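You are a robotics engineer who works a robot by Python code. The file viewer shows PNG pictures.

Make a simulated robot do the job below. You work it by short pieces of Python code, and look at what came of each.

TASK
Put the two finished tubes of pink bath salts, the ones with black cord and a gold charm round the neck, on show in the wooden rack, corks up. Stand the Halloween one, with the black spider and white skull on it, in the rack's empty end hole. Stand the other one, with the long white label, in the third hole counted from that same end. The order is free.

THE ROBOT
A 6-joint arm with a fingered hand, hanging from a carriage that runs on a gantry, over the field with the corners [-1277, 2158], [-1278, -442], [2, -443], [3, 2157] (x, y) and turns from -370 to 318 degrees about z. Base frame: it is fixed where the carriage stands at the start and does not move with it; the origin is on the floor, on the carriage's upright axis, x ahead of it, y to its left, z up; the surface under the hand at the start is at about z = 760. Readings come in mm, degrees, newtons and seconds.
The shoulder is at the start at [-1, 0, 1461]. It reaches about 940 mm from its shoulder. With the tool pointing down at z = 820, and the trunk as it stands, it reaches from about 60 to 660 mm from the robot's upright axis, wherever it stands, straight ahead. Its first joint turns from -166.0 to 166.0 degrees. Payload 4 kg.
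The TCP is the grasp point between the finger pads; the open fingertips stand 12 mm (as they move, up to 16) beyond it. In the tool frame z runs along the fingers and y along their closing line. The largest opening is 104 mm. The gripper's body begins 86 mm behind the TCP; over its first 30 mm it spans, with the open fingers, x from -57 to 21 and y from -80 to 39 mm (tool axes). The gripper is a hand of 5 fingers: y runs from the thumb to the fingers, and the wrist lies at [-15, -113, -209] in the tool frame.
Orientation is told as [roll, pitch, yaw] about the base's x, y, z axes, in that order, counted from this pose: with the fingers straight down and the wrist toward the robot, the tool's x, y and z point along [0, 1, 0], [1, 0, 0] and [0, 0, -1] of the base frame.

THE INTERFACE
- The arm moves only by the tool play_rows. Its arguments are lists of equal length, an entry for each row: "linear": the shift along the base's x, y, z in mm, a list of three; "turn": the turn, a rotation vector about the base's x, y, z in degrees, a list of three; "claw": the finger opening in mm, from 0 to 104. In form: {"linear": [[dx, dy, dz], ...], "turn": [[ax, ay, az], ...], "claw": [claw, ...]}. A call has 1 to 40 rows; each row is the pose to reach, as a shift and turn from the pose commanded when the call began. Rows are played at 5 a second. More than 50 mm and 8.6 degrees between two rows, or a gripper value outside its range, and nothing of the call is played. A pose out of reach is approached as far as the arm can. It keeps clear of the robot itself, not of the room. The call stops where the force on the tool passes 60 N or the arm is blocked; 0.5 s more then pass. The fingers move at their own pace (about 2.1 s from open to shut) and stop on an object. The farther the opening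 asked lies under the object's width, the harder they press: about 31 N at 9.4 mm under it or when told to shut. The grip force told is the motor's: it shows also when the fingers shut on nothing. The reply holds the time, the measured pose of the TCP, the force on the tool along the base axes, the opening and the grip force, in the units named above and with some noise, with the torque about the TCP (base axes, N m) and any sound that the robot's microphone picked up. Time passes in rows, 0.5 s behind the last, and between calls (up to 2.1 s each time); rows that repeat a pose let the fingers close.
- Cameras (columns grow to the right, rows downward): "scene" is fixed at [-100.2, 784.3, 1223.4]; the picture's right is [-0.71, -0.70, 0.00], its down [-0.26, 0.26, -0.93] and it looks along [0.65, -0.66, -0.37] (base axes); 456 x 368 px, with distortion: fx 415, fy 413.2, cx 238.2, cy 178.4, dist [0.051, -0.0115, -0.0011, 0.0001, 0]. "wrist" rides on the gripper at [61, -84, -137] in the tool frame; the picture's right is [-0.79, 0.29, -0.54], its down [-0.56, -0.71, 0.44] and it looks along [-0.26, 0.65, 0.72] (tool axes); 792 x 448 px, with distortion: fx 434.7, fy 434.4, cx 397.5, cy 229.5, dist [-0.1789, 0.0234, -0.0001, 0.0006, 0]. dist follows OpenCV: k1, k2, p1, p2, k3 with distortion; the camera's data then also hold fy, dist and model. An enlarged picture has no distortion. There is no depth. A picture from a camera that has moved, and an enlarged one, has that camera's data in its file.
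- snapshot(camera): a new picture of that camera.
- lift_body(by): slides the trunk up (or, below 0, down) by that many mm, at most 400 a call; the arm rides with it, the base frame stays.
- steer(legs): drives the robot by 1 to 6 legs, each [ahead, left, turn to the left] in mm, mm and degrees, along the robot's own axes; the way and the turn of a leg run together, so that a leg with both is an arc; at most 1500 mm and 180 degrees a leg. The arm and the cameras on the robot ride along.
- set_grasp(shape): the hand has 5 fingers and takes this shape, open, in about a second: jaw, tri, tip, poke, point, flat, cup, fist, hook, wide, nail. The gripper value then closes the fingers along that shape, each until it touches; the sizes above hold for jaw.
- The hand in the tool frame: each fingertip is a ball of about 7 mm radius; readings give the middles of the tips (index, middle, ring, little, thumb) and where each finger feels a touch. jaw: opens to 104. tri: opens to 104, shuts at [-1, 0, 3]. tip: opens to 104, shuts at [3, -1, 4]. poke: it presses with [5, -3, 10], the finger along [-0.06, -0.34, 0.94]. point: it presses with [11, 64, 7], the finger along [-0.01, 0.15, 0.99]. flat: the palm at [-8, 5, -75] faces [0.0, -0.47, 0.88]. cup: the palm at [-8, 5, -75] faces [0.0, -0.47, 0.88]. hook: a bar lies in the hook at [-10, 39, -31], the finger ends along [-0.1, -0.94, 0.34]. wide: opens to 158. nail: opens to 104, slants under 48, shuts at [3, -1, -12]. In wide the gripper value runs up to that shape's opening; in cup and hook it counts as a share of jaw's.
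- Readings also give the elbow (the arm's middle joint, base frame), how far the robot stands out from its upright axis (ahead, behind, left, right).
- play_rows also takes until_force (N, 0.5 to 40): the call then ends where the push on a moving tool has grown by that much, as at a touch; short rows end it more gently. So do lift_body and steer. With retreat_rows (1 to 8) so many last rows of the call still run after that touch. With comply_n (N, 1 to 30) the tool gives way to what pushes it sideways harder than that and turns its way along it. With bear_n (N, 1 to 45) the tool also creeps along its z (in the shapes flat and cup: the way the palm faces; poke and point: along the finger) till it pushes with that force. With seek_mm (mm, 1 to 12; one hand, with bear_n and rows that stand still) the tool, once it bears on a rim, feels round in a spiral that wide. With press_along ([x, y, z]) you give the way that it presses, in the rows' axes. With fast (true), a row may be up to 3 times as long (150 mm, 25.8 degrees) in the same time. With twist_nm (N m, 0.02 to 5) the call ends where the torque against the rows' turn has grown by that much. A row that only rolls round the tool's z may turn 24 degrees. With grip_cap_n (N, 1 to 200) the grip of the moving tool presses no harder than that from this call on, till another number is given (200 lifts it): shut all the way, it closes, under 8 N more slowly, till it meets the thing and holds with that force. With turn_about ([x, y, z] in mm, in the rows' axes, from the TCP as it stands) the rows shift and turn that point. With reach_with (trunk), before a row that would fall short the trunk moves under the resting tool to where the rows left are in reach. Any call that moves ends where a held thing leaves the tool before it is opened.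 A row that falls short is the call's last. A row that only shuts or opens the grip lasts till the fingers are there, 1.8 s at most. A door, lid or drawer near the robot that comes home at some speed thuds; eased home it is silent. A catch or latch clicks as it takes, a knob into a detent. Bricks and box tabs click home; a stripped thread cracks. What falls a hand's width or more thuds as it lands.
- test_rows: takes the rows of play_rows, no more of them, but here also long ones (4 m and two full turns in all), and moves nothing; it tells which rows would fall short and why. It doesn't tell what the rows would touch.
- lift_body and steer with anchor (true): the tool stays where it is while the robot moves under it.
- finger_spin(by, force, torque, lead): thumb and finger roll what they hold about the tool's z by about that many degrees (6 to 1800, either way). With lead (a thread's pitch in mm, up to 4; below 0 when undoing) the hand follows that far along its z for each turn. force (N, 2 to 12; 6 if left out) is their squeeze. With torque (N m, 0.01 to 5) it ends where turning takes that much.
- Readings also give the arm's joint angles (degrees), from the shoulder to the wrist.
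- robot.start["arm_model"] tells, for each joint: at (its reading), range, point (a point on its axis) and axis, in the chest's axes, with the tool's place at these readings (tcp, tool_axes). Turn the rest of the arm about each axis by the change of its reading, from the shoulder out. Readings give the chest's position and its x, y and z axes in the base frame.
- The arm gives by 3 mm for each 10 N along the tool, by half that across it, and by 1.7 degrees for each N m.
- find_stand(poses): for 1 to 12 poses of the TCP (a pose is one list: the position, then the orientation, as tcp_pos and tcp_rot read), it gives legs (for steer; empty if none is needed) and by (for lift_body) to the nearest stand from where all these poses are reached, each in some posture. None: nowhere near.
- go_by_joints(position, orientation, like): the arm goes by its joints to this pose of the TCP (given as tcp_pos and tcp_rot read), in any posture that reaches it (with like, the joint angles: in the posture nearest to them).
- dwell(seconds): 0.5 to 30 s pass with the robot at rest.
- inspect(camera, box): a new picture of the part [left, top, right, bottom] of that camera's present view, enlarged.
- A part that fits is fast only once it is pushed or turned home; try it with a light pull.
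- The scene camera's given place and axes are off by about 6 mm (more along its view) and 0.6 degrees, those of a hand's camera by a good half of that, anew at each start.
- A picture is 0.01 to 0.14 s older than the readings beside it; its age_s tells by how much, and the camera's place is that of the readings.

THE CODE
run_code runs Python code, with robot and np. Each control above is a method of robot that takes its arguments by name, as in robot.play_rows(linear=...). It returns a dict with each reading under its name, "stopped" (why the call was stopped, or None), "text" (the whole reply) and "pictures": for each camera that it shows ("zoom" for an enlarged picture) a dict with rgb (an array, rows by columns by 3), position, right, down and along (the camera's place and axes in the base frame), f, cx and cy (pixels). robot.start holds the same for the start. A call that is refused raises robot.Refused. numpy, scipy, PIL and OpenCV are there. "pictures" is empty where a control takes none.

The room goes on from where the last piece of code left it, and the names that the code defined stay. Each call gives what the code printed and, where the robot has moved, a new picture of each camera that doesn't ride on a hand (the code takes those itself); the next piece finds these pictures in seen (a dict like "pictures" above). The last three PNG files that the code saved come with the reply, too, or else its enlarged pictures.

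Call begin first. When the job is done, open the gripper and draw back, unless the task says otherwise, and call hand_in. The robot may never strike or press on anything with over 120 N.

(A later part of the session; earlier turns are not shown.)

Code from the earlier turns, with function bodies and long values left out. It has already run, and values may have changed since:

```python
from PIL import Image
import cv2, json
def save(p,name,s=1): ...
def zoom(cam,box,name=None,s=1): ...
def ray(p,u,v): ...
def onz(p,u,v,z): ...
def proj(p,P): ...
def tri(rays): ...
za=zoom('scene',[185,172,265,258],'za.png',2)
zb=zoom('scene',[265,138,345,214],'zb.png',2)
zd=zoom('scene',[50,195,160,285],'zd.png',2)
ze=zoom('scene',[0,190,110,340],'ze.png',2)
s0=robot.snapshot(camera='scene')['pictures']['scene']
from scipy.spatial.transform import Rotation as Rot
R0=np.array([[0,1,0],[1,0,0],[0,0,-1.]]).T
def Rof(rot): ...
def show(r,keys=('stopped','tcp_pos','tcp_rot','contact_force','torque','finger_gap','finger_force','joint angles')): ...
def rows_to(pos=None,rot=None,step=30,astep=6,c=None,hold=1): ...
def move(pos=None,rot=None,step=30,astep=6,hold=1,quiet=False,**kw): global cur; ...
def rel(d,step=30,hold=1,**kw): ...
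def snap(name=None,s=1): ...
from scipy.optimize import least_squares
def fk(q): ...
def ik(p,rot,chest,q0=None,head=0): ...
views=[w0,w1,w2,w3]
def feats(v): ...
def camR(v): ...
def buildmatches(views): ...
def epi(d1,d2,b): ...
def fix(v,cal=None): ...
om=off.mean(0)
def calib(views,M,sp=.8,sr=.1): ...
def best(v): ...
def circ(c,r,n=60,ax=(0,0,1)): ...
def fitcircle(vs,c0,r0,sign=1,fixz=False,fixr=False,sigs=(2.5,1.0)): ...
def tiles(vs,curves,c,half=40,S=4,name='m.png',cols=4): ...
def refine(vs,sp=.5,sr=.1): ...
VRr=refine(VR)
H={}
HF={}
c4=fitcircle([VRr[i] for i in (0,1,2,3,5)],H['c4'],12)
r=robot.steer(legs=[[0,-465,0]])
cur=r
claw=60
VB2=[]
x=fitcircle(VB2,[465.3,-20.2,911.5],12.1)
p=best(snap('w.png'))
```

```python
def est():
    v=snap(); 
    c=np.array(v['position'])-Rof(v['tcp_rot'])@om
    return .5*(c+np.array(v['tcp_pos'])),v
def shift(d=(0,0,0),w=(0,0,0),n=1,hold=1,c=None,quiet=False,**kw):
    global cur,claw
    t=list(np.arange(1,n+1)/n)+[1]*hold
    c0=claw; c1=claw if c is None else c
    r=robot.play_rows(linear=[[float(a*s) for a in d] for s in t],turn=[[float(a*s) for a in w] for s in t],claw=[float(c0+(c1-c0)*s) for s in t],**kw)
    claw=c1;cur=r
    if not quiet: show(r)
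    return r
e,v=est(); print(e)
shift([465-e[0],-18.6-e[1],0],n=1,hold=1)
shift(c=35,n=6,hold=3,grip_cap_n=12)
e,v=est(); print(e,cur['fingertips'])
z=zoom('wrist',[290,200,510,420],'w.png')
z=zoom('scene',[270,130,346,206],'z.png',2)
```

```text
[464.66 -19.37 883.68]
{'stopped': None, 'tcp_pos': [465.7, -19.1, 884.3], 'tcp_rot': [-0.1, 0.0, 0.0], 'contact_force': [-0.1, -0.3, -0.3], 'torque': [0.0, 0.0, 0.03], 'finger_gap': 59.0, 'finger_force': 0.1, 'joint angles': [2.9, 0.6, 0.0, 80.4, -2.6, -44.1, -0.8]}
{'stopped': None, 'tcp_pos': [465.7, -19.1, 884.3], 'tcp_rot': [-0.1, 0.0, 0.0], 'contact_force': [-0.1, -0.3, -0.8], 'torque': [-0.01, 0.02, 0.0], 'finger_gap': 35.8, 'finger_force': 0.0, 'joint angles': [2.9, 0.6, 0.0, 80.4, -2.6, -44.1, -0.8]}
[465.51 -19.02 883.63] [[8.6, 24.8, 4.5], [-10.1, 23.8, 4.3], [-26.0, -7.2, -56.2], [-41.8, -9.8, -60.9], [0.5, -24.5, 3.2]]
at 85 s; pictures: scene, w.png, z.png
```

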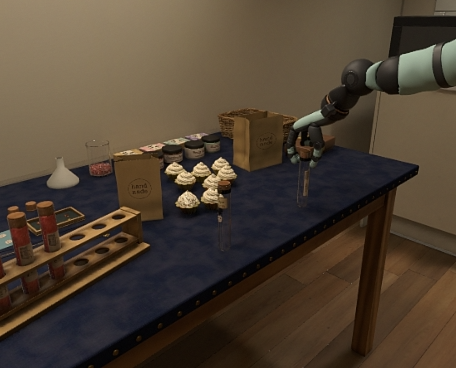

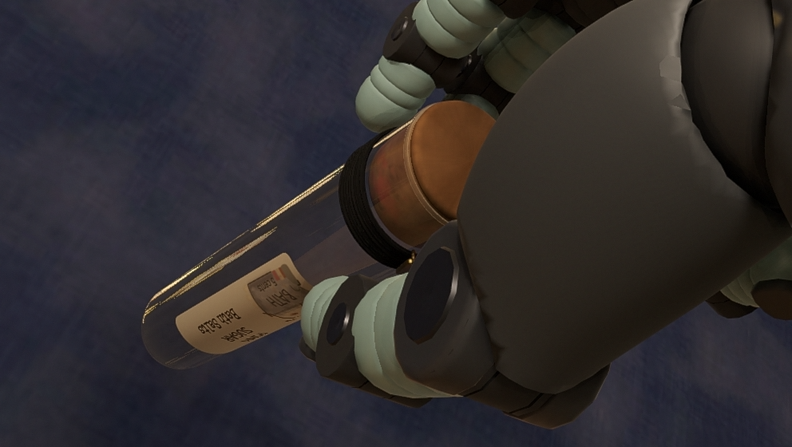

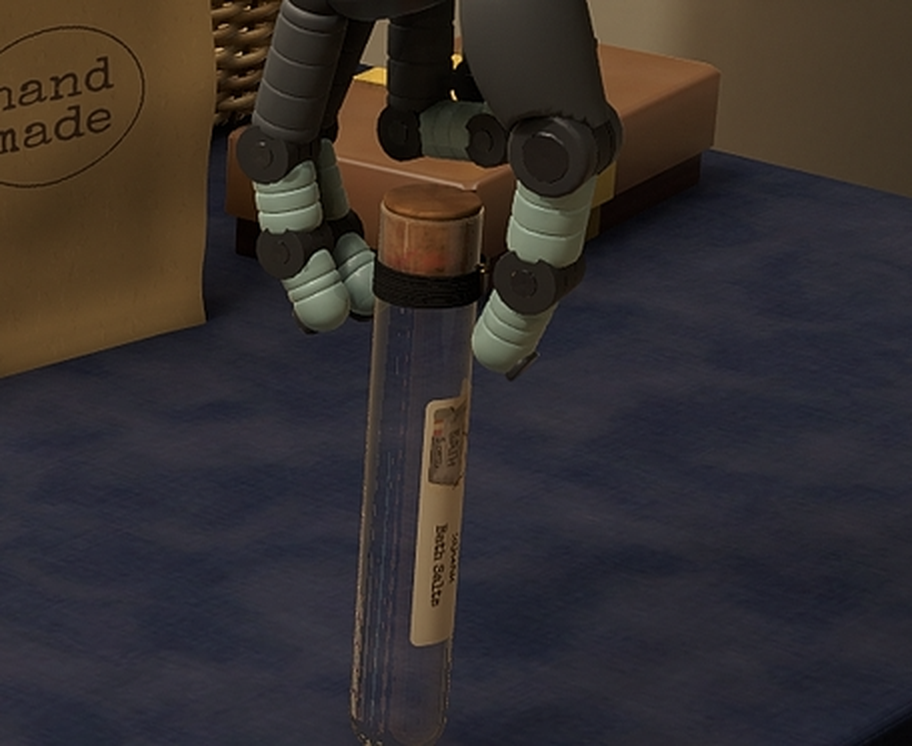

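```python
shift(c=11,n=6,hold=6,grip_cap_n=12)
print(cur['text'])
zg=zoom('wrist',[260,200,480,420],'w.png')
z=zoom('scene',[265,130,351,216],'z.png',2)
```

```text
{'stopped': None, 'tcp_pos': [465.7, -19.1, 884.2], 'tcp_rot': [-0.1, 0.0, 0.0], 'contact_force': [0.1, 0.2, -0.2], 'torque': [-0.01, 0.04, 0.01], 'finger_gap': 23.1, 'finger_force': 11.7, 'joint angles': [2.9, 0.6, 0.0, 80.4, -2.6, -44.1, -0.8]}
time_s: 88.0
tcp_pos: [465.7, -19.1, 884.2]
tcp_rot: [-0.1, 0.0, 0.0]
contact_force: [0.1, 0.2, -0.2]
mean force: [-0.11, -0.1, 0.31]
torque: [-0.01, 0.04, 0.01]
finger_gap: 23.1
finger_force: 11.7
shape: tri
fingertips: [[7.1, 19.5, 4.5], [-9.6, 16.8, 3.1], [-26.9, -4.2, -65.3], [-42.5, -7.0, -69.5], [0.7, -15.0, 2.5]]
touch: [[4.0, 13.4, 2.8], [-6.0, 13.9, 2.7], -, -, [0.6, -9.5, 1.9]]
joint angles: [2.9, 0.6, 0.0, 80.4, -2.6, -44.1, -0.8]
elbow: [37.1, -17.9, 1179.7]
joints allow a turn about the tool's z of: [90.0, -80.0]
trunk travel left (down, up): [-585.0, 13.0]
robot x, y, heading: [-5.8, -16.7, -0.2]
stands out: [526.0, 94.0, 100.0, 94.0]
chest position: [-4.0, -16.6, 1555.0]
chest axes: [[1.0, -0.0052, 0.0], [0.0052, 1.0, 0.0], [0.0, 0.0, 1.0]]
at 88 s; pictures: scene, w.png, z.png
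```

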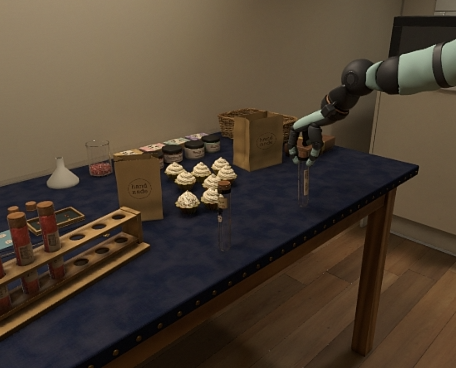

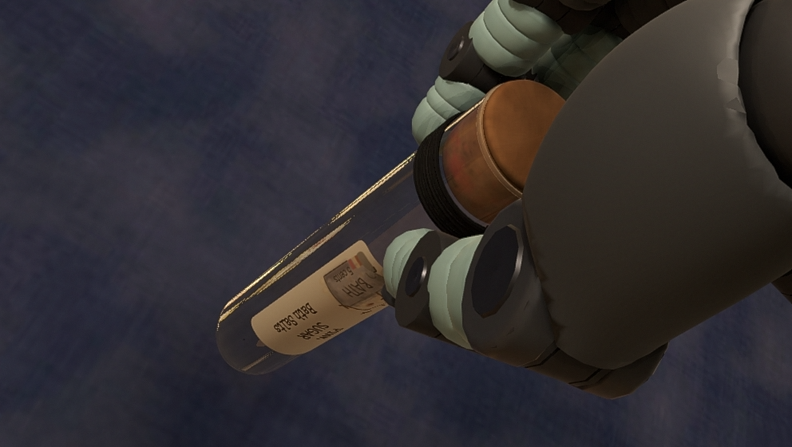

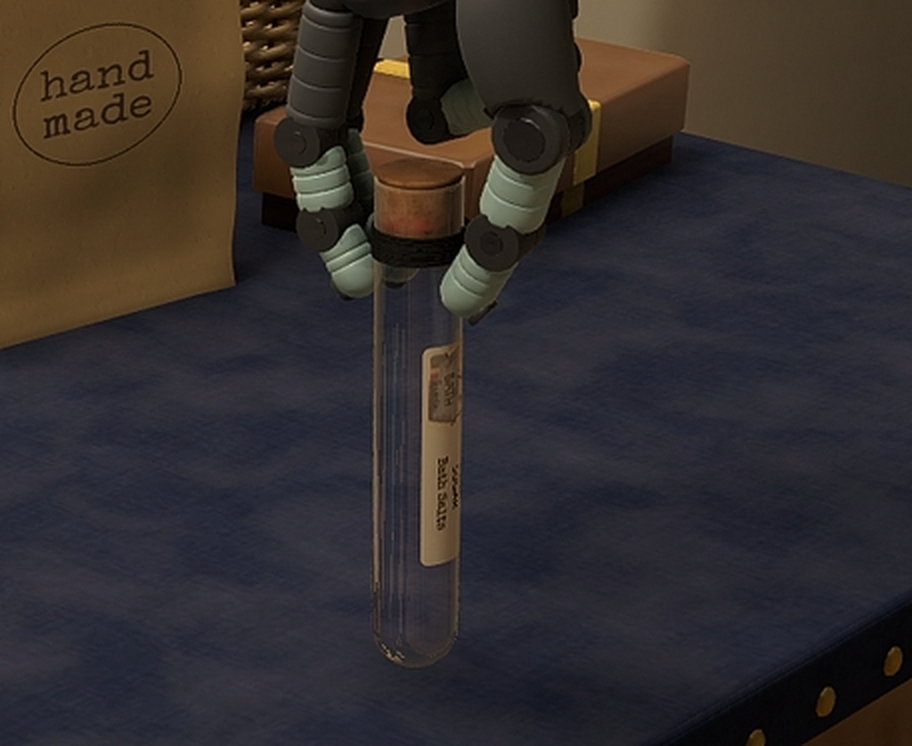

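```python
shift([0,0,24],n=6,hold=2)
print(cur['touch'] if 'touch' in cur else None)
if cur['stopped'] is None and cur['finger_gap']>18:
    shift([0,0,120],n=10,hold=3)
print(cur['text'])
zg=zoom('wrist',[260,200,480,420],'w.png'); zg['tcp_pos']=cur['tcp_pos'];zg['tcp_rot']=cur['tcp_rot']
u=proj(s0,np.array(cur['tcp_pos'])+[0,0,-45])[0]
zs=zoom('scene',[int(u[0]-45),int(u[1]-45),int(u[0]+45),int(u[1]+45)],'z.png',2)
```

```text
{'stopped': None, 'tcp_pos': [464.1, -17.0, 906.3], 'tcp_rot': [-0.1, 0.0, 0.0], 'contact_force': [-0.9, -0.5, -0.1], 'torque': [-0.01, 0.02, -0.01], 'finger_gap': 23.1, 'finger_force': 12.0, 'joint angles': [2.9, -0.3, 0.0, 85.8, -2.9, -48.5, -0.5]}
[[5.0, 13.9, 3.4], [-7.1, 12.6, 3.0], None, None, [0.2, -10.3, 1.8]]
{'stopped': None, 'tcp_pos': [464.9, -18.0, 1025.9], 'tcp_rot': [-0.1, 0.0, 0.0], 'contact_force': [0.0, -0.3, -1.9], 'torque': [-0.04, -0.01, -0.05], 'finger_gap': 22.7, 'finger_force': 11.5, 'joint angles': [3.7, -0.4, 0.0, 107.0, -6.8, -69.6, 3.1]}
time_s: 92.4
tcp_pos: [464.9, -18.0, 1025.9]
tcp_rot: [-0.1, 0.0, 0.0]
contact_force: [0.0, -0.3, -1.9]
mean force: [0.25, 0.28, -0.27]
torque: [-0.04, -0.01, -0.05]
finger_gap: 22.7
finger_force: 11.5
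shape: tri
fingertips: [[6.3, 17.8, 3.2], [-9.9, 17.4, 4.4], [-26.5, -4.4, -64.0], [-42.5, -7.0, -69.5], [0.7, -15.0, 2.5]]
touch: [[4.4, 13.8, 3.1], [-7.2, 13.2, 2.8], -, -, [0.1, -10.0, 2.3]]
joint angles: [3.7, -0.4, 0.0, 107.0, -6.8, -69.6, 3.1]
elbow: [28.9, -19.8, 1180.5]
joints allow a turn about the tool's z of: [0.0, 0.0]
trunk travel left (down, up): [-585.0, 13.0]
robot x, y, heading: [-5.8, -16.7, -0.2]
stands out: [525.0, 94.0, 100.0, 94.0]
chest position: [-4.0, -16.6, 1555.0]
chest axes: [[1.0, -0.0052, 0.0], [0.0052, 1.0, 0.0], [0.0, 0.0, 1.0]]
at 92 s; pictures: scene, w.png, z.png
```

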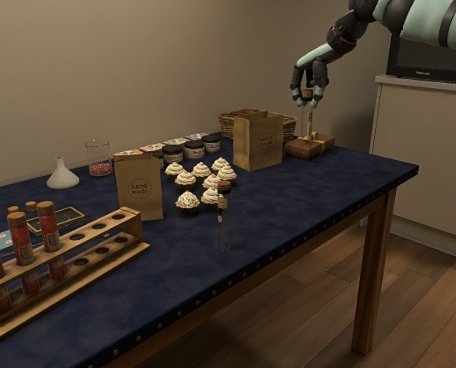

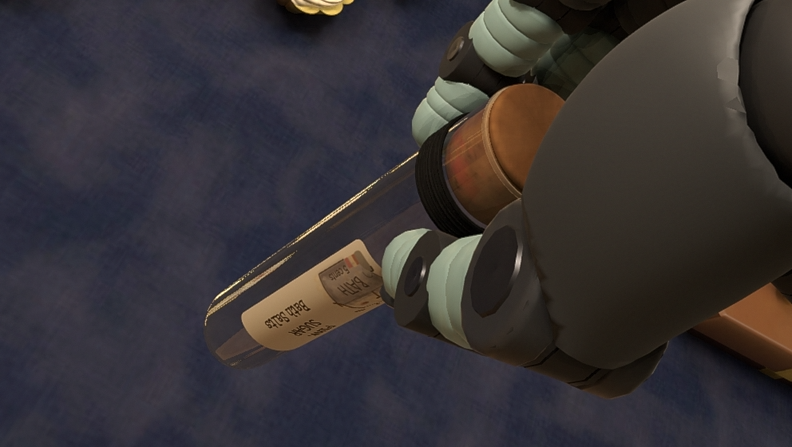

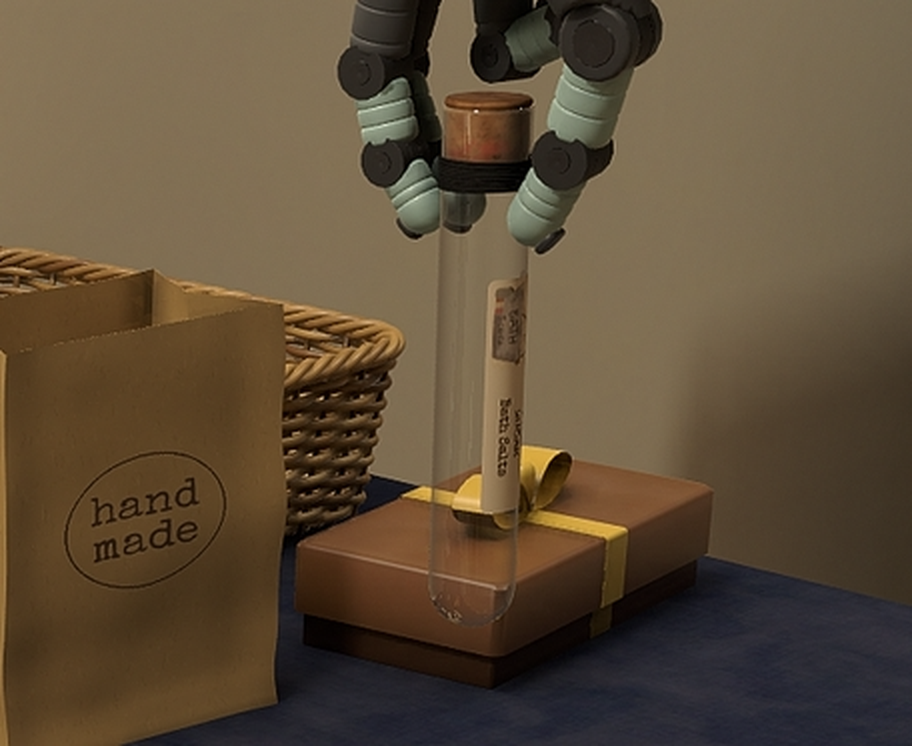

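```python
move([525,-18,1068],[0,0,0],step=12,hold=2)
print(cur['finger_gap'])
r=robot.steer(legs=[[0,500,0]]); cur=r; show(r); print(r['robot x, y, heading'],r['touch'])
def wz(box,name=None):
    z=zoom('wrist',box); z['tcp_pos']=cur['tcp_pos'];z['tcp_rot']=cur['tcp_rot']
    if name: save(z,name)
    return z
def totool(v):
    # camera in tool frame, with calibration
    R=Rof(v['tcp_rot']); o=dict(v)
    Rc=RCT
    o['position']=om.copy(); o['right'],o['down'],o['along']=Rc.T
    return fix(o)
RCT=Rot.from_matrix([Rof(v['tcp_rot']).T@camR(v) for v in views]).mean().as_matrix(); print(RCT.T)
zg=wz([270,225,460,400],'w.png')
print(Rof(zg['tcp_rot']).T@camR(zg)-RCT)
```

```text
{'stopped': None, 'tcp_pos': [524.9, -17.7, 1069.5], 'tcp_rot': [-0.1, 0.0, 0.0], 'contact_force': [0.0, -0.3, -0.2], 'torque': [0.0, -0.02, 0.03], 'finger_gap': 22.7, 'finger_force': 12.0, 'joint angles': [3.5, 10.0, 0.0, 102.2, -8.8, -75.1, 5.4]}
22.7
{'stopped': None, 'tcp_pos': [528.9, 477.9, 1069.7], 'tcp_rot': [-0.1, 0.0, -0.2], 'contact_force': [-0.6, 0.6, 0.0], 'torque': [0.0, 0.03, 0.01], 'finger_gap': 22.7, 'finger_force': 12.0, 'joint angles': [3.5, 10.0, 0.0, 102.2, -8.7, -75.1, 5.3]}
[-6.2, 484.4, -0.6] [[3.7, 14.0, 2.4], [-7.3, 12.7, 3.0], None, None, [-0.5, -9.7, 2.2]]
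[[-0.79  0.29 -0.54]
 [-0.56 -0.71  0.44]
 [-0.26  0.65  0.72]]
[[-0.  0.  0.]
 [-0. -0.  0.]
 [ 0.  0. -0.]]
at 97 s; pictures: scene, w.png
```

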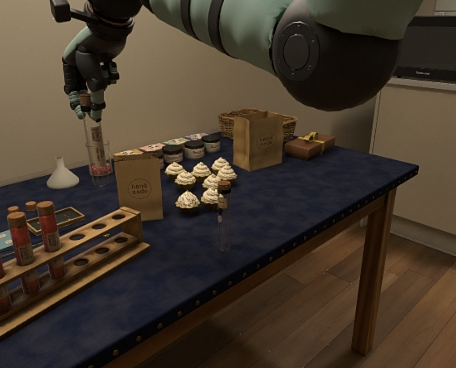

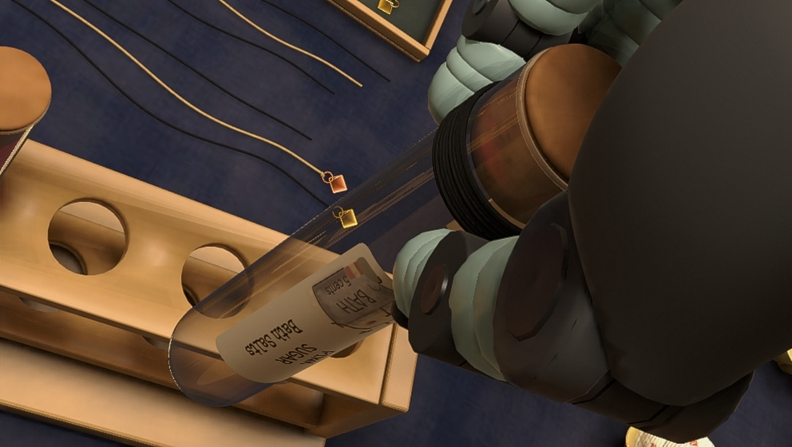

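```python
zh=wz([268,295,388,395],'w.png')
u=proj(s0,np.array(cur['tcp_pos'])+[0,0,-48])[0]
zs=zoom('scene',[int(u[0]-55),int(u[1]-55),int(u[0]+55),int(u[1]+55)],'z.png',2)
zt=totool(zg)
# cork top circle in tool frame
def fit_top(zt,pts,z0,r=12.1,fixz=False):
    def f(x):
        zz=z0 if fixz else x[2]
        return [np.linalg.norm(onz(zt,u,v,zz)[:2]-x[:2])-r for u,v in pts]
    s=least_squares(f,[0,0,z0]); return s.x,s.fun
print(fit_top(zt,[(572,43),(545,50),(529,72),(525,100),(532,135),(550,166),(565,180),(600,50),(618,63)],-27))
```

```text
(array([ -1.48,   3.28, -30.  ]), array([-0.07,  0.03, -0.03, -0.06,  0.08,  0.1 , -0.11,  0.09, -0.03]))
at 97 s; pictures: w.png, z.png
```

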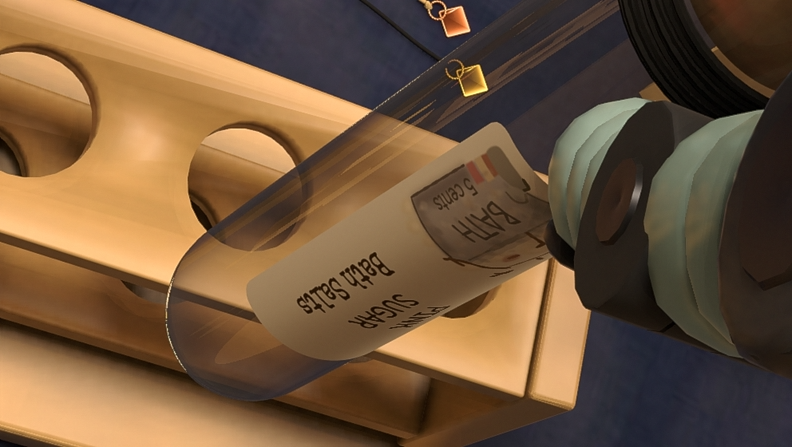

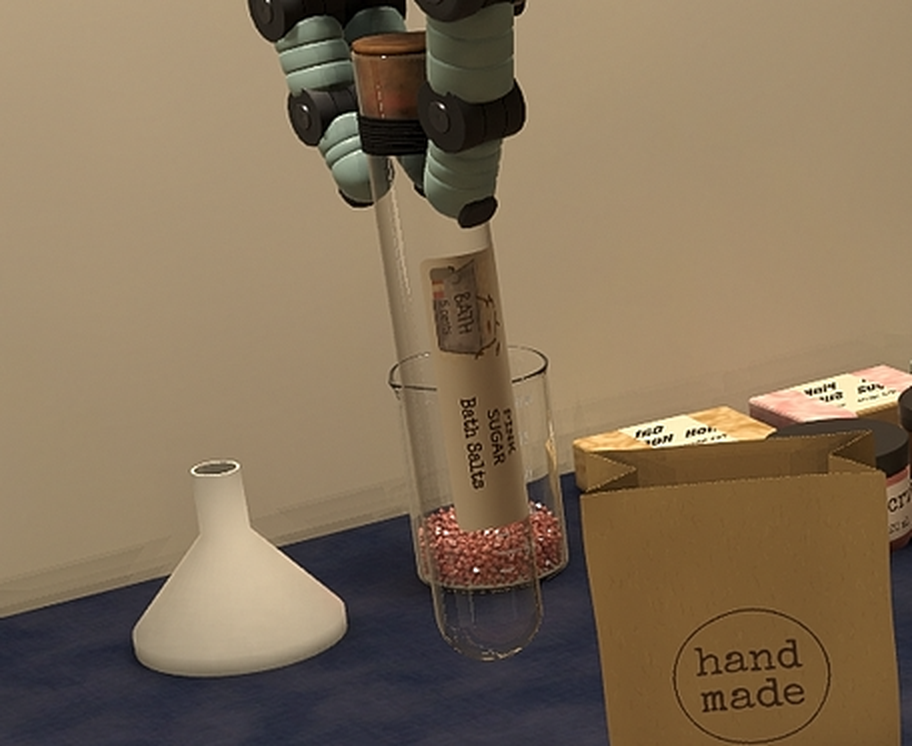

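```python
def segdist(o,d,A,B):
    # distance from ray to the segment A-B
    ts=np.linspace(0,1,400)[:,None]; P=A+(B-A)*ts-o
    return np.min(np.linalg.norm(P-np.outer(P@d,d),axis=1))
def fit_caps(zt,pts,T,zb=None,r=None):
    rs=[ray(zt,*p) for p in pts]
    def un(x): return np.array([x[0],x[1],x[2] if zb is None else zb]),(x[3] if r is None else r)
    def f(x):
        B,rr=un(x); return [segdist(o,d,np.array(T,float),B)-rr for o,d in rs]
    s=least_squares(f,[0,0,111.5,12.5],diff_step=1e-3,x_scale=1.0); return un(s.x),s.fun
ptsB=[(500,22),(440,62),(370,112),(300,164),(230,216),(190,249),(171,280),(166,312),(174,350),(193,380),(220,396),(250,401),(280,395),(320,376),(348,362)]
zht=totool(zh)
topp=[(572,43),(545,50),(529,72),(525,100),(532,135),(550,166),(565,180),(600,50),(618,63)]
T=fit_top(zt,topp,-28,r=12.2,fixz=True); print(T)
T=np.r_[T[0][:2],-28]
for zb_,r_ in((111.5,None),(None,12.5),(111.5,12.5)):
    print(fit_caps(zht,ptsB,T,zb_,r_))
# scene calibration
sc_obs=[(zd,(564/2,184/2),HF[1][:3]),(zd,(404/2,258/2),HF[2][:3]),(zd,(227/2,347/2),HF[3][:3]),(ze,(219/2,70/2),c4[:3]),(za,(447/2,96/2),[452.6,263.4,912.5]),(zb,(461/2,122/2),[465.4,-19.5,911.5])]
def fs(x): return np.concatenate([(proj(fix(p,x),P)[0]-np.array(uv)+.25)/p['f']*800/.7 for p,uv,P in sc_obs]+[x[:3]/[6,6,10],x[3:]/.6])
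ss=least_squares(fs,np.zeros(6)); SC=ss.x; print(SC,ss.fun)
```

```text
(array([ -2.45,   5.03, -28.  ]), array([-0.05,  0.01, -0.06, -0.08,  0.11,  0.18,  0.01,  0.17,  0.1 ]))
((array([ -2.44,  -0.66, 111.5 ]), np.float64(12.313251063107153)), array([-0.36, -0.  ,  0.14,  0.1 ,  0.05,  0.01,  0.09, -0.07, -0.16,
        0.1 ,  0.07,  0.03, -0.09,  0.  ,  0.09]))
((array([ -3.43,   0.74, 115.47]), 12.5), array([-0.46, -0.08,  0.09,  0.08,  0.06,  0.04,  0.11, -0.06, -0.16,
        0.1 ,  0.06,  0.02, -0.1 , -0.02,  0.06]))
((array([ -2.61,  -0.44, 111.5 ]), 12.5), array([-0.52, -0.16, -0.01, -0.05, -0.09, -0.06,  0.1 , -0.02, -0.09,
        0.16,  0.08, -0.03, -0.23, -0.18, -0.1 ]))
[-0.83 -1.2  13.55 -0.12 -0.14 -0.48] [ 0.19 -0.09 -0.09  0.5   0.06 -0.49  0.04  0.45 -0.16 -0.86 -0.07  0.51
 -0.14 -0.2   1.35 -0.2  -0.23 -0.81]
at 97 s; pictures: none, as the robot has not moved
```

```python
Tt=np.array([-2.0,4.2,-29.]);Bt=np.array([-2.3,-0.9,111.])
def upright(Tt,Bt,yaw):
    a=(Bt-Tt)/np.linalg.norm(Bt-Tt); d=Rof([0,0,yaw])@a
    ax=np.cross(d,[0,0,-1.]); Rc=Rot.from_rotvec(ax/np.linalg.norm(ax)*np.arcsin(np.linalg.norm(ax))).as_matrix()
    R=Rc@Rof([0,0,yaw]); return Rot.from_matrix(R@R0.T).as_euler('xyz',degrees=True),R
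rot,Rw=upright(Tt,Bt,0); print(rot)
def tcp_for(hole,zc): return np.array([hole[0],hole[1],zc])-Rw@Bt
tg=tcp_for(HF[3],837.3+12.5+30); print(tg)
move([tg[0],tg[1],1065],rot,step=12,hold=1)
move(tg,rot,step=12,hold=3)
def outline(p,T,B,r=12.4):
    o=np.array(p['position']);a=(B-T)/np.linalg.norm(B-T)
    n=np.cross(a,B-o);n/=np.linalg.norm(n)
    pts=[T+(B-T)*t+sg*r*n for t in np.linspace(0,1,14) for sg in(-1,1)]
    v=(B-o)/np.linalg.norm(B-o);m=np.cross(v,n);m*=np.sign(m@a)
    pts+=[B+r*(np.cos(t)*n+np.sin(t)*m) for t in np.linspace(0,np.pi,9)]
    return np.array(pts)
def overlay(p,curves,name,S=1):
    im=cv2.resize(p['rgb'],None,fx=S,fy=S,interpolation=cv2.INTER_CUBIC)
    for cu in curves:
        for q in proj(p,cu): cv2.circle(im,(int(round((q[0]+.5)*S-.5)),int(round((q[1]+.5)*S-.5))),1,(0,255,255),-1)
    Image.fromarray(im).save(name)
def check(hs=(1,2,3),box=[250,280,390,400],dz=-95,half=45):
    global zw,zsn,Tw,Bw
    zw=best(wz(box)); R=Rof(cur['tcp_rot'])
    e=.5*(np.array(cur['tcp_pos'])+ (np.array(snap()['position'])-R@om))
    Tw=e+R@Tt;Bw=e+R@Bt; print('top',Tw,'bottom',Bw)
    hc=[circ(HF[k][:3],13.8,20) for k in hs]
    overlay(zw,hc+[outline(zw,Tw,Bw)],'w.png',1.5)
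    u=proj(fix(s0,SC),e+[0,0,dz])[0]
    zsn=fix(zoom('scene',[int(u[0]-half),int(u[1]-half),int(u[0]+half),int(u[1]+half)]),SC)
    overlay(zsn,hc+[outline(zsn,Tw,Bw)],'z.png',2.5)
check(dz=-75,half=62)
```

```text
[ 0.12 -2.09 -0.  ]
[579.69 508.7  990.76]
{'stopped': None, 'tcp_pos': [580.5, 508.7, 1064.0], 'tcp_rot': [-0.1, -2.3, -0.2], 'contact_force': [0.2, 0.5, 0.3], 'torque': [0.0, 0.01, -0.01], 'finger_gap': 22.7, 'finger_force': 12.0, 'joint angles': [-2.7, 16.0, 0.0, 92.2, 4.0, -68.8, -1.9]}
{'stopped': None, 'tcp_pos': [578.1, 508.5, 992.1], 'tcp_rot': [0.4, -1.9, 0.4], 'contact_force': [-0.3, 0.6, -0.4], 'torque': [0.02, 0.01, -0.01], 'finger_gap': 22.7, 'finger_force': 11.8, 'joint angles': [-1.8, 15.0, 0.0, 80.9, 0.6, -57.0, 0.5]}
top [ 581.53  506.41 1021.55] bottom [581.07 507.08 881.46]
at 102 s; pictures: scene, w.png, z.png
```

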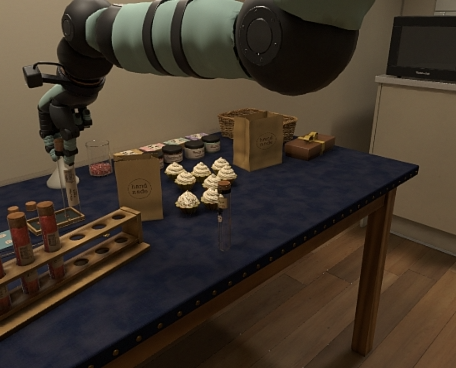

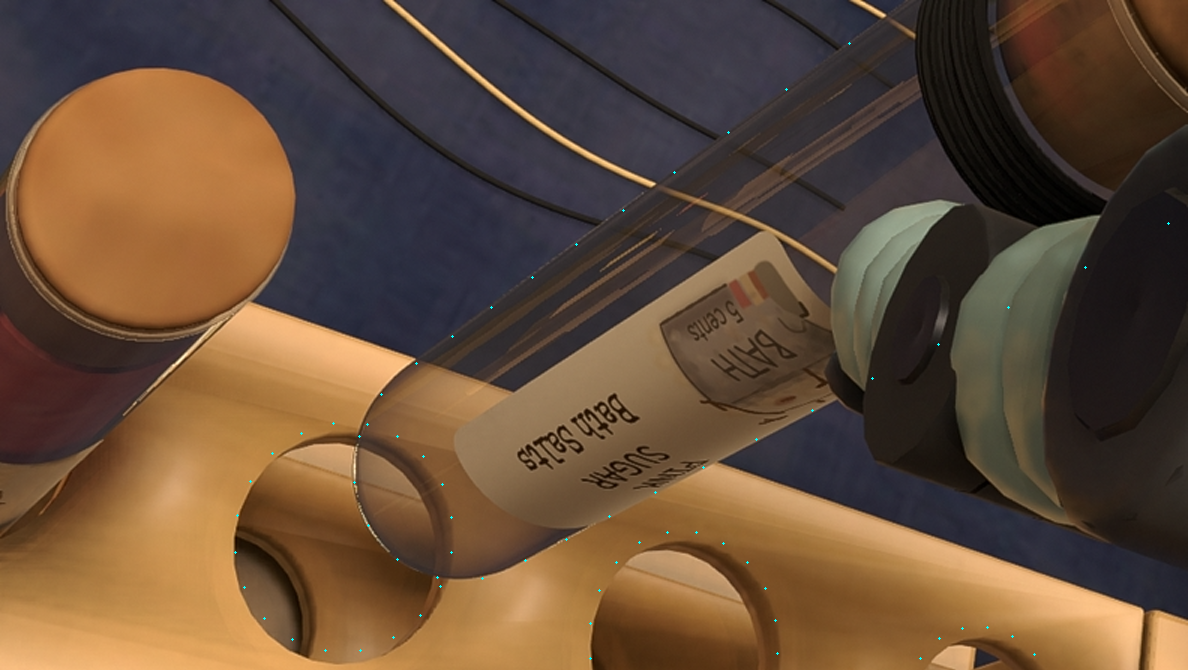

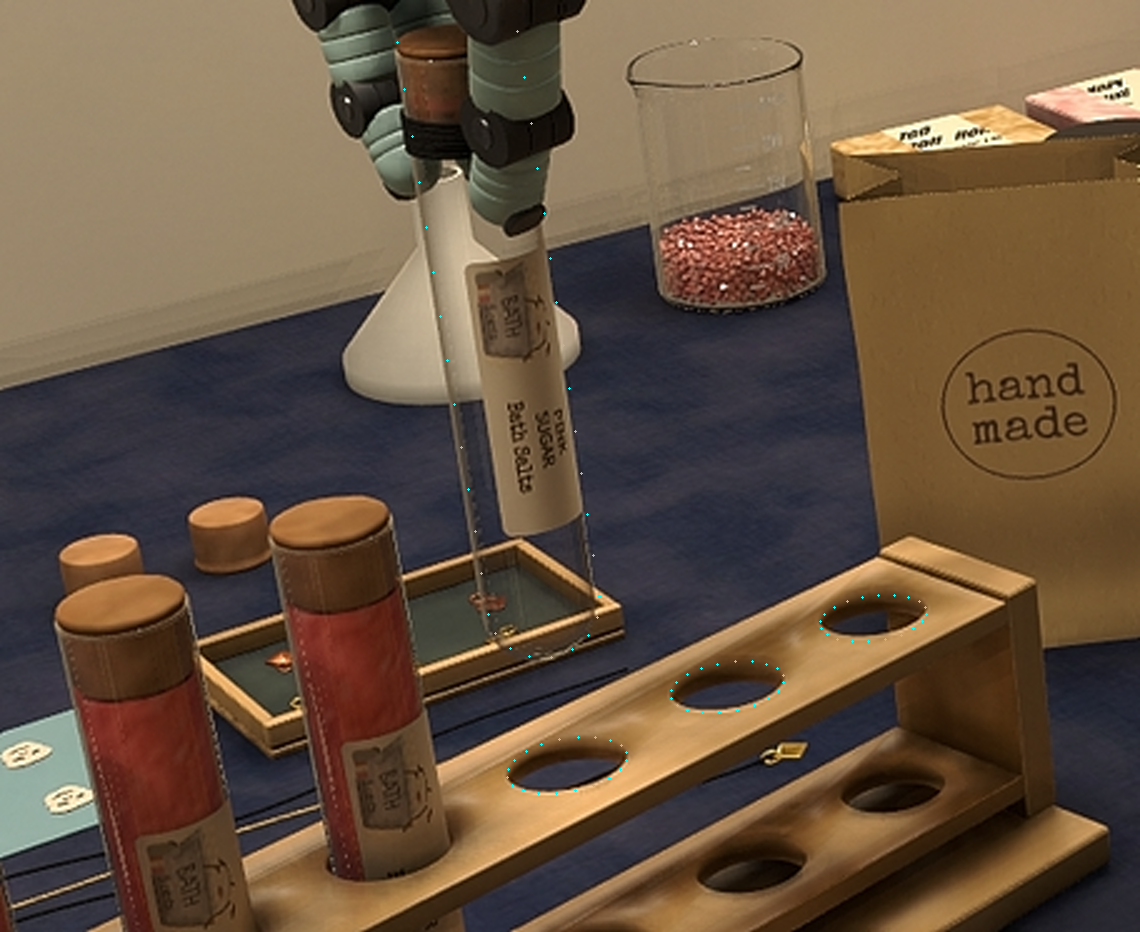

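```python
hp=np.array([(236,520),(258,470),(300,443),(345,435),(440,500),(447,570),(430,618),(390,652),(340,663),(290,650),(252,615),(234,565)])/1.5
def fit_hole(p,pts,z=837.3):
    P=np.array([onz(p,u,v,z)[:2] for u,v in pts])
    s=least_squares(lambda x:np.linalg.norm(P-x[:2],axis=1)-x[2],np.r_[P.mean(0),13.8]); return s.x,s.fun
hh=fit_hole(zw,hp); print(hh)
d=hh[0][:2]-Bw[:2]; print(d)
shift([d[0],d[1],-29],n=6,hold=3,until_force=3)
check(dz=-75,half=62,box=[240,280,380,400])
```

```text
(array([581.5 , 506.15,  13.83]), array([ 0.04,  0.54,  0.03, -0.23, -0.25, -0.12,  0.39,  0.23, -0.07,
       -0.2 , -0.19, -0.16]))
[ 0.43 -0.93]
{'stopped': None, 'tcp_pos': [577.6, 507.2, 962.6], 'tcp_rot': [0.4, -1.9, 0.4], 'contact_force': [0.8, 0.6, 0.2], 'torque': [0.01, -0.01, -0.01], 'finger_gap': 21.8, 'finger_force': 12.3, 'joint angles': [-1.6, 15.1, 0.0, 75.5, 0.3, -51.8, 0.6]}
top [581.23 504.71 991.45] bottom [580.77 505.38 851.36]
at 104 s; pictures: scene, w.png, z.png
```

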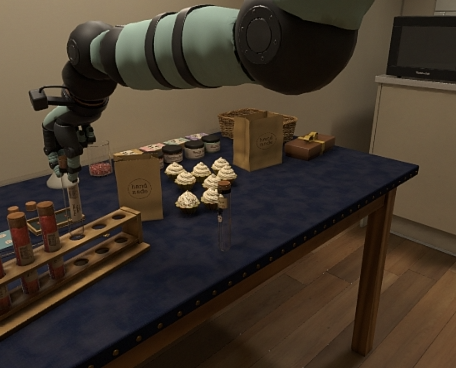

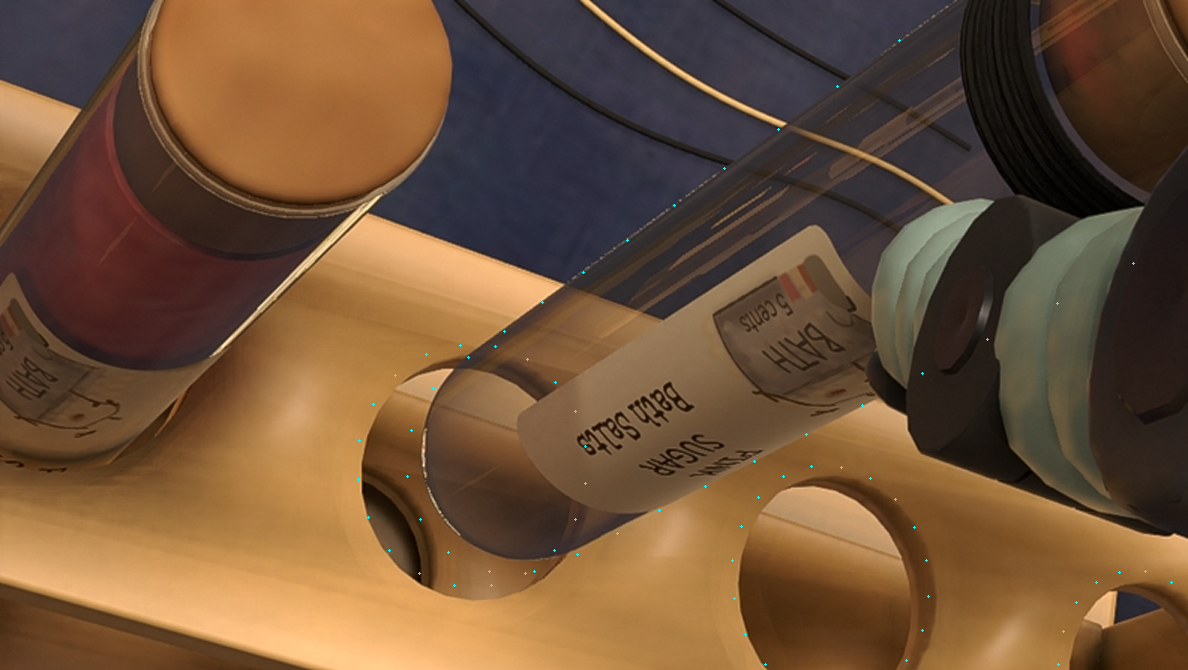

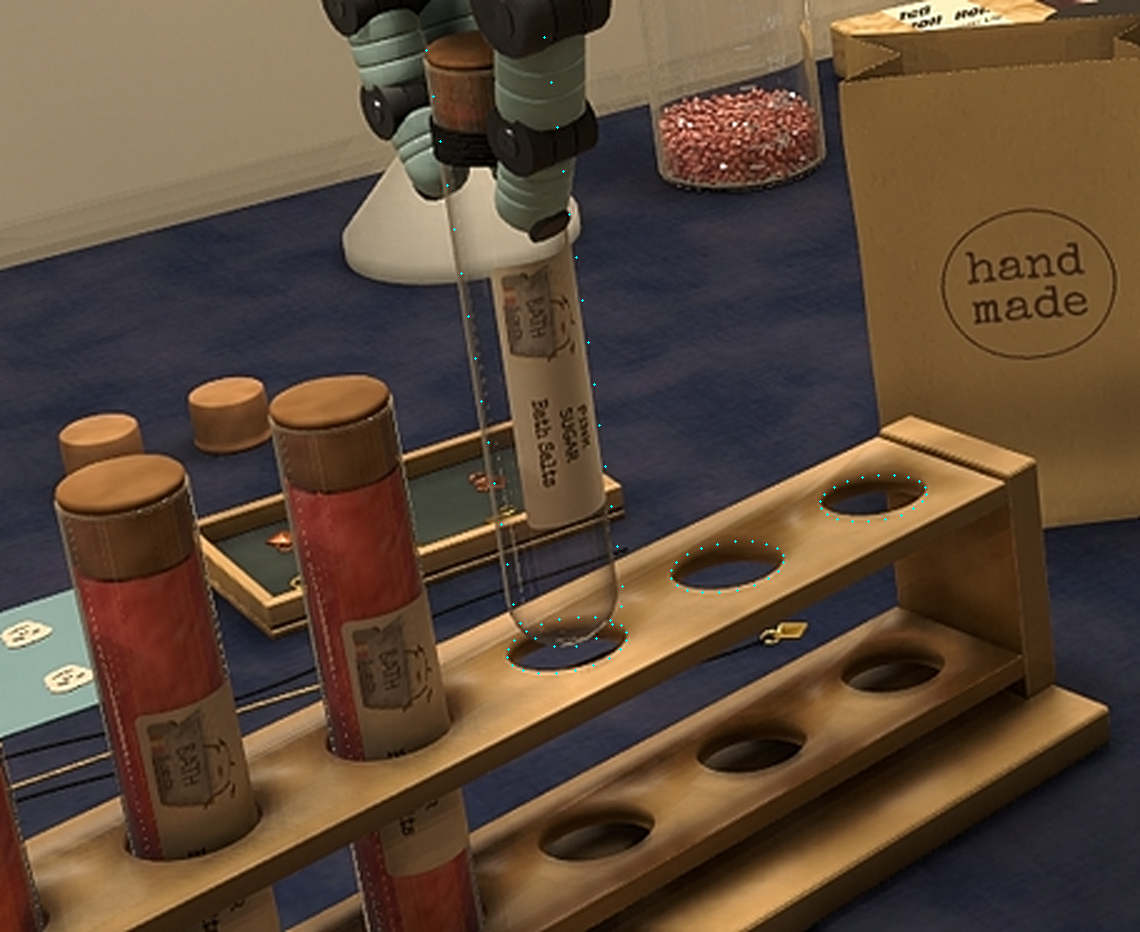

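```python
shift([0.4,0,-35],n=14,hold=3,until_force=3); print(cur['mean force'] if 'mean force' in cur else None,cur['touch'])
check(dz=-65,half=62,box=[240,280,380,400])
```

```text
{'stopped': None, 'tcp_pos': [579.5, 506.4, 928.5], 'tcp_rot': [0.4, -1.9, 0.4], 'contact_force': [-0.6, 0.7, -0.2], 'torque': [-0.04, -0.03, -0.02], 'finger_gap': 22.1, 'finger_force': 12.0, 'joint angles': [-1.6, 16.2, 0.0, 67.9, 0.3, -45.3, 0.7]}
[-0.34, -0.27, -0.04] [[4.0, 13.5, 3.0], [-7.2, 13.3, 2.7], None, None, [-1.8, -10.2, 2.4]]
top [582.48 505.06 958.  ] bottom [582.02 505.73 817.91]
at 107 s; pictures: scene, w.png, z.png
```

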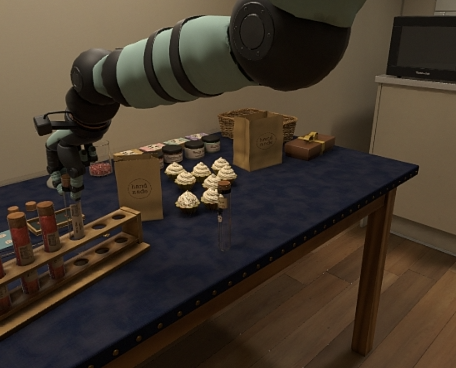

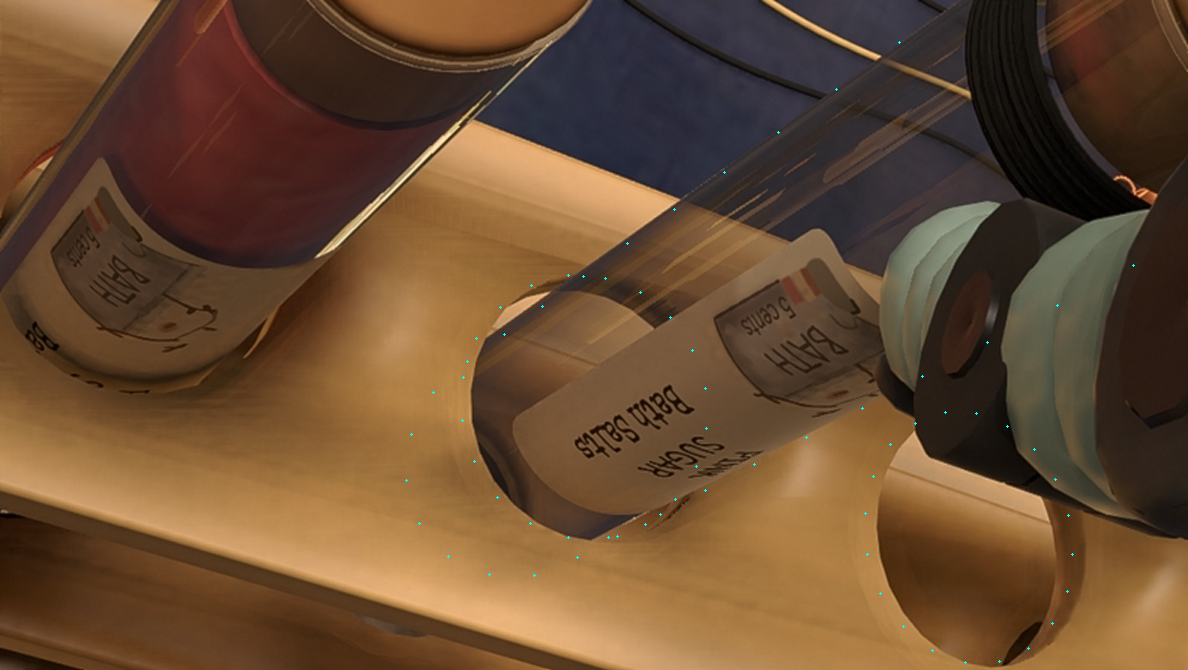

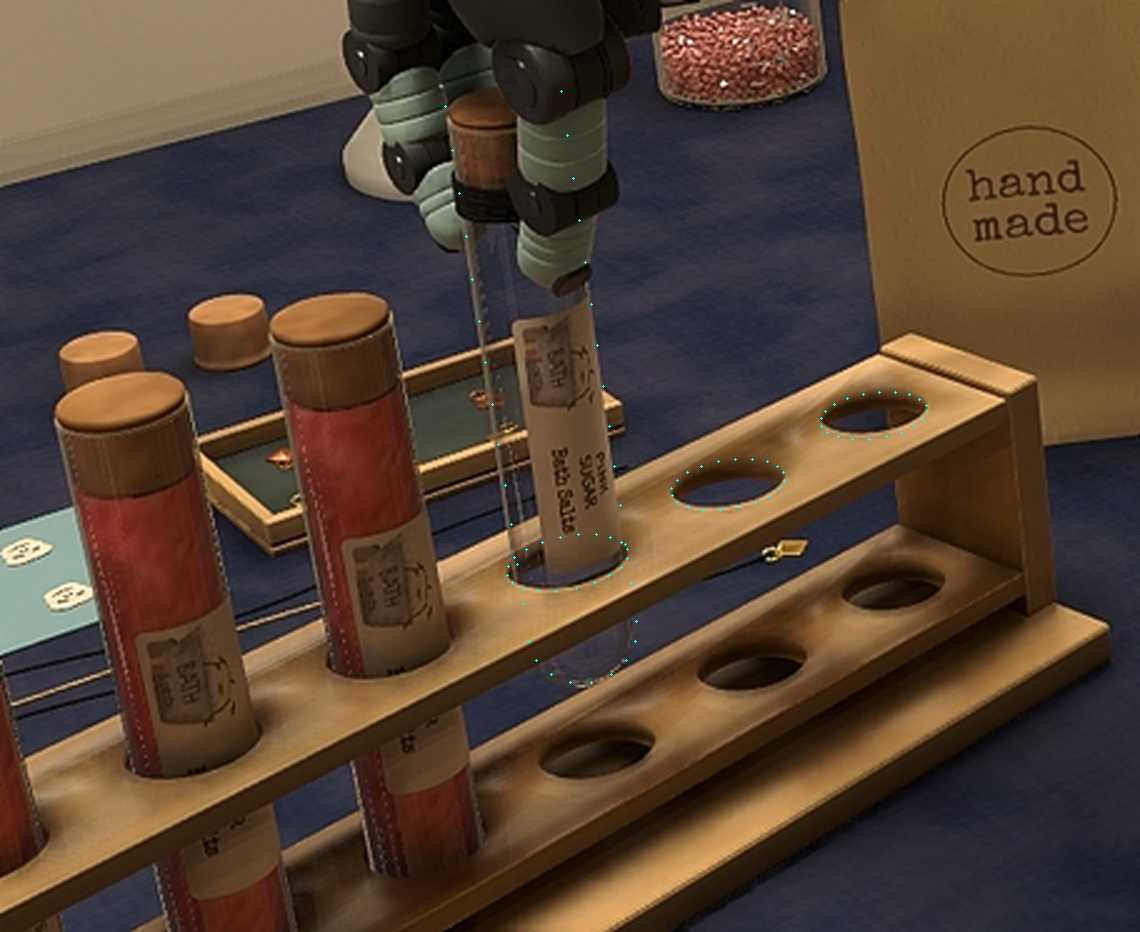

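```python
shift([0,0,-28],n=14,hold=2,until_force=3); print(cur.get('mean force'),cur['touch'])
if cur['stopped'] is None:
    shift([0,0,-10],n=14,hold=2,until_force=2); print(cur.get('mean force'),cur['touch'])
check(dz=-55,half=62,box=[240,260,420,420])
```

```text
{'stopped': None, 'tcp_pos': [579.8, 506.7, 901.4], 'tcp_rot': [0.4, -1.9, 0.4], 'contact_force': [0.5, 0.3, -0.1], 'torque': [-0.03, 0.01, -0.02], 'finger_gap': 22.1, 'finger_force': 12.0, 'joint angles': [-1.5, 17.7, 0.0, 60.6, 0.2, -39.5, 0.7]}
[-0.21, 0.04, -0.24] [[3.5, 14.0, 3.3], [-6.9, 13.1, 3.1], None, None, [-1.4, -10.6, 2.8]]
{'stopped': "stopped in row 10: the force on the tool changed by as much as was asked; the commanded pose now lies on the row's line, as far along as the tool got", 'tcp_pos': [578.4, 508.2, 895.8], 'tcp_rot': [0.4, -1.9, 0.3], 'contact_force': [-0.1, 0.4, 1.3], 'torque': [0.0, 0.01, -0.03], 'finger_gap': 21.9, 'finger_force': 12.2, 'joint angles': [-1.7, 18.1, 0.0, 59.0, 0.3, -38.2, 0.7]}
None [[3.8, 14.5, 2.9], [-8.0, 13.7, 3.1], None, None, [-1.1, -10.4, 1.5]]
top [581.87 505.97 923.95] bottom [581.42 506.65 783.86]
at 113 s; pictures: scene, w.png, z.png
```

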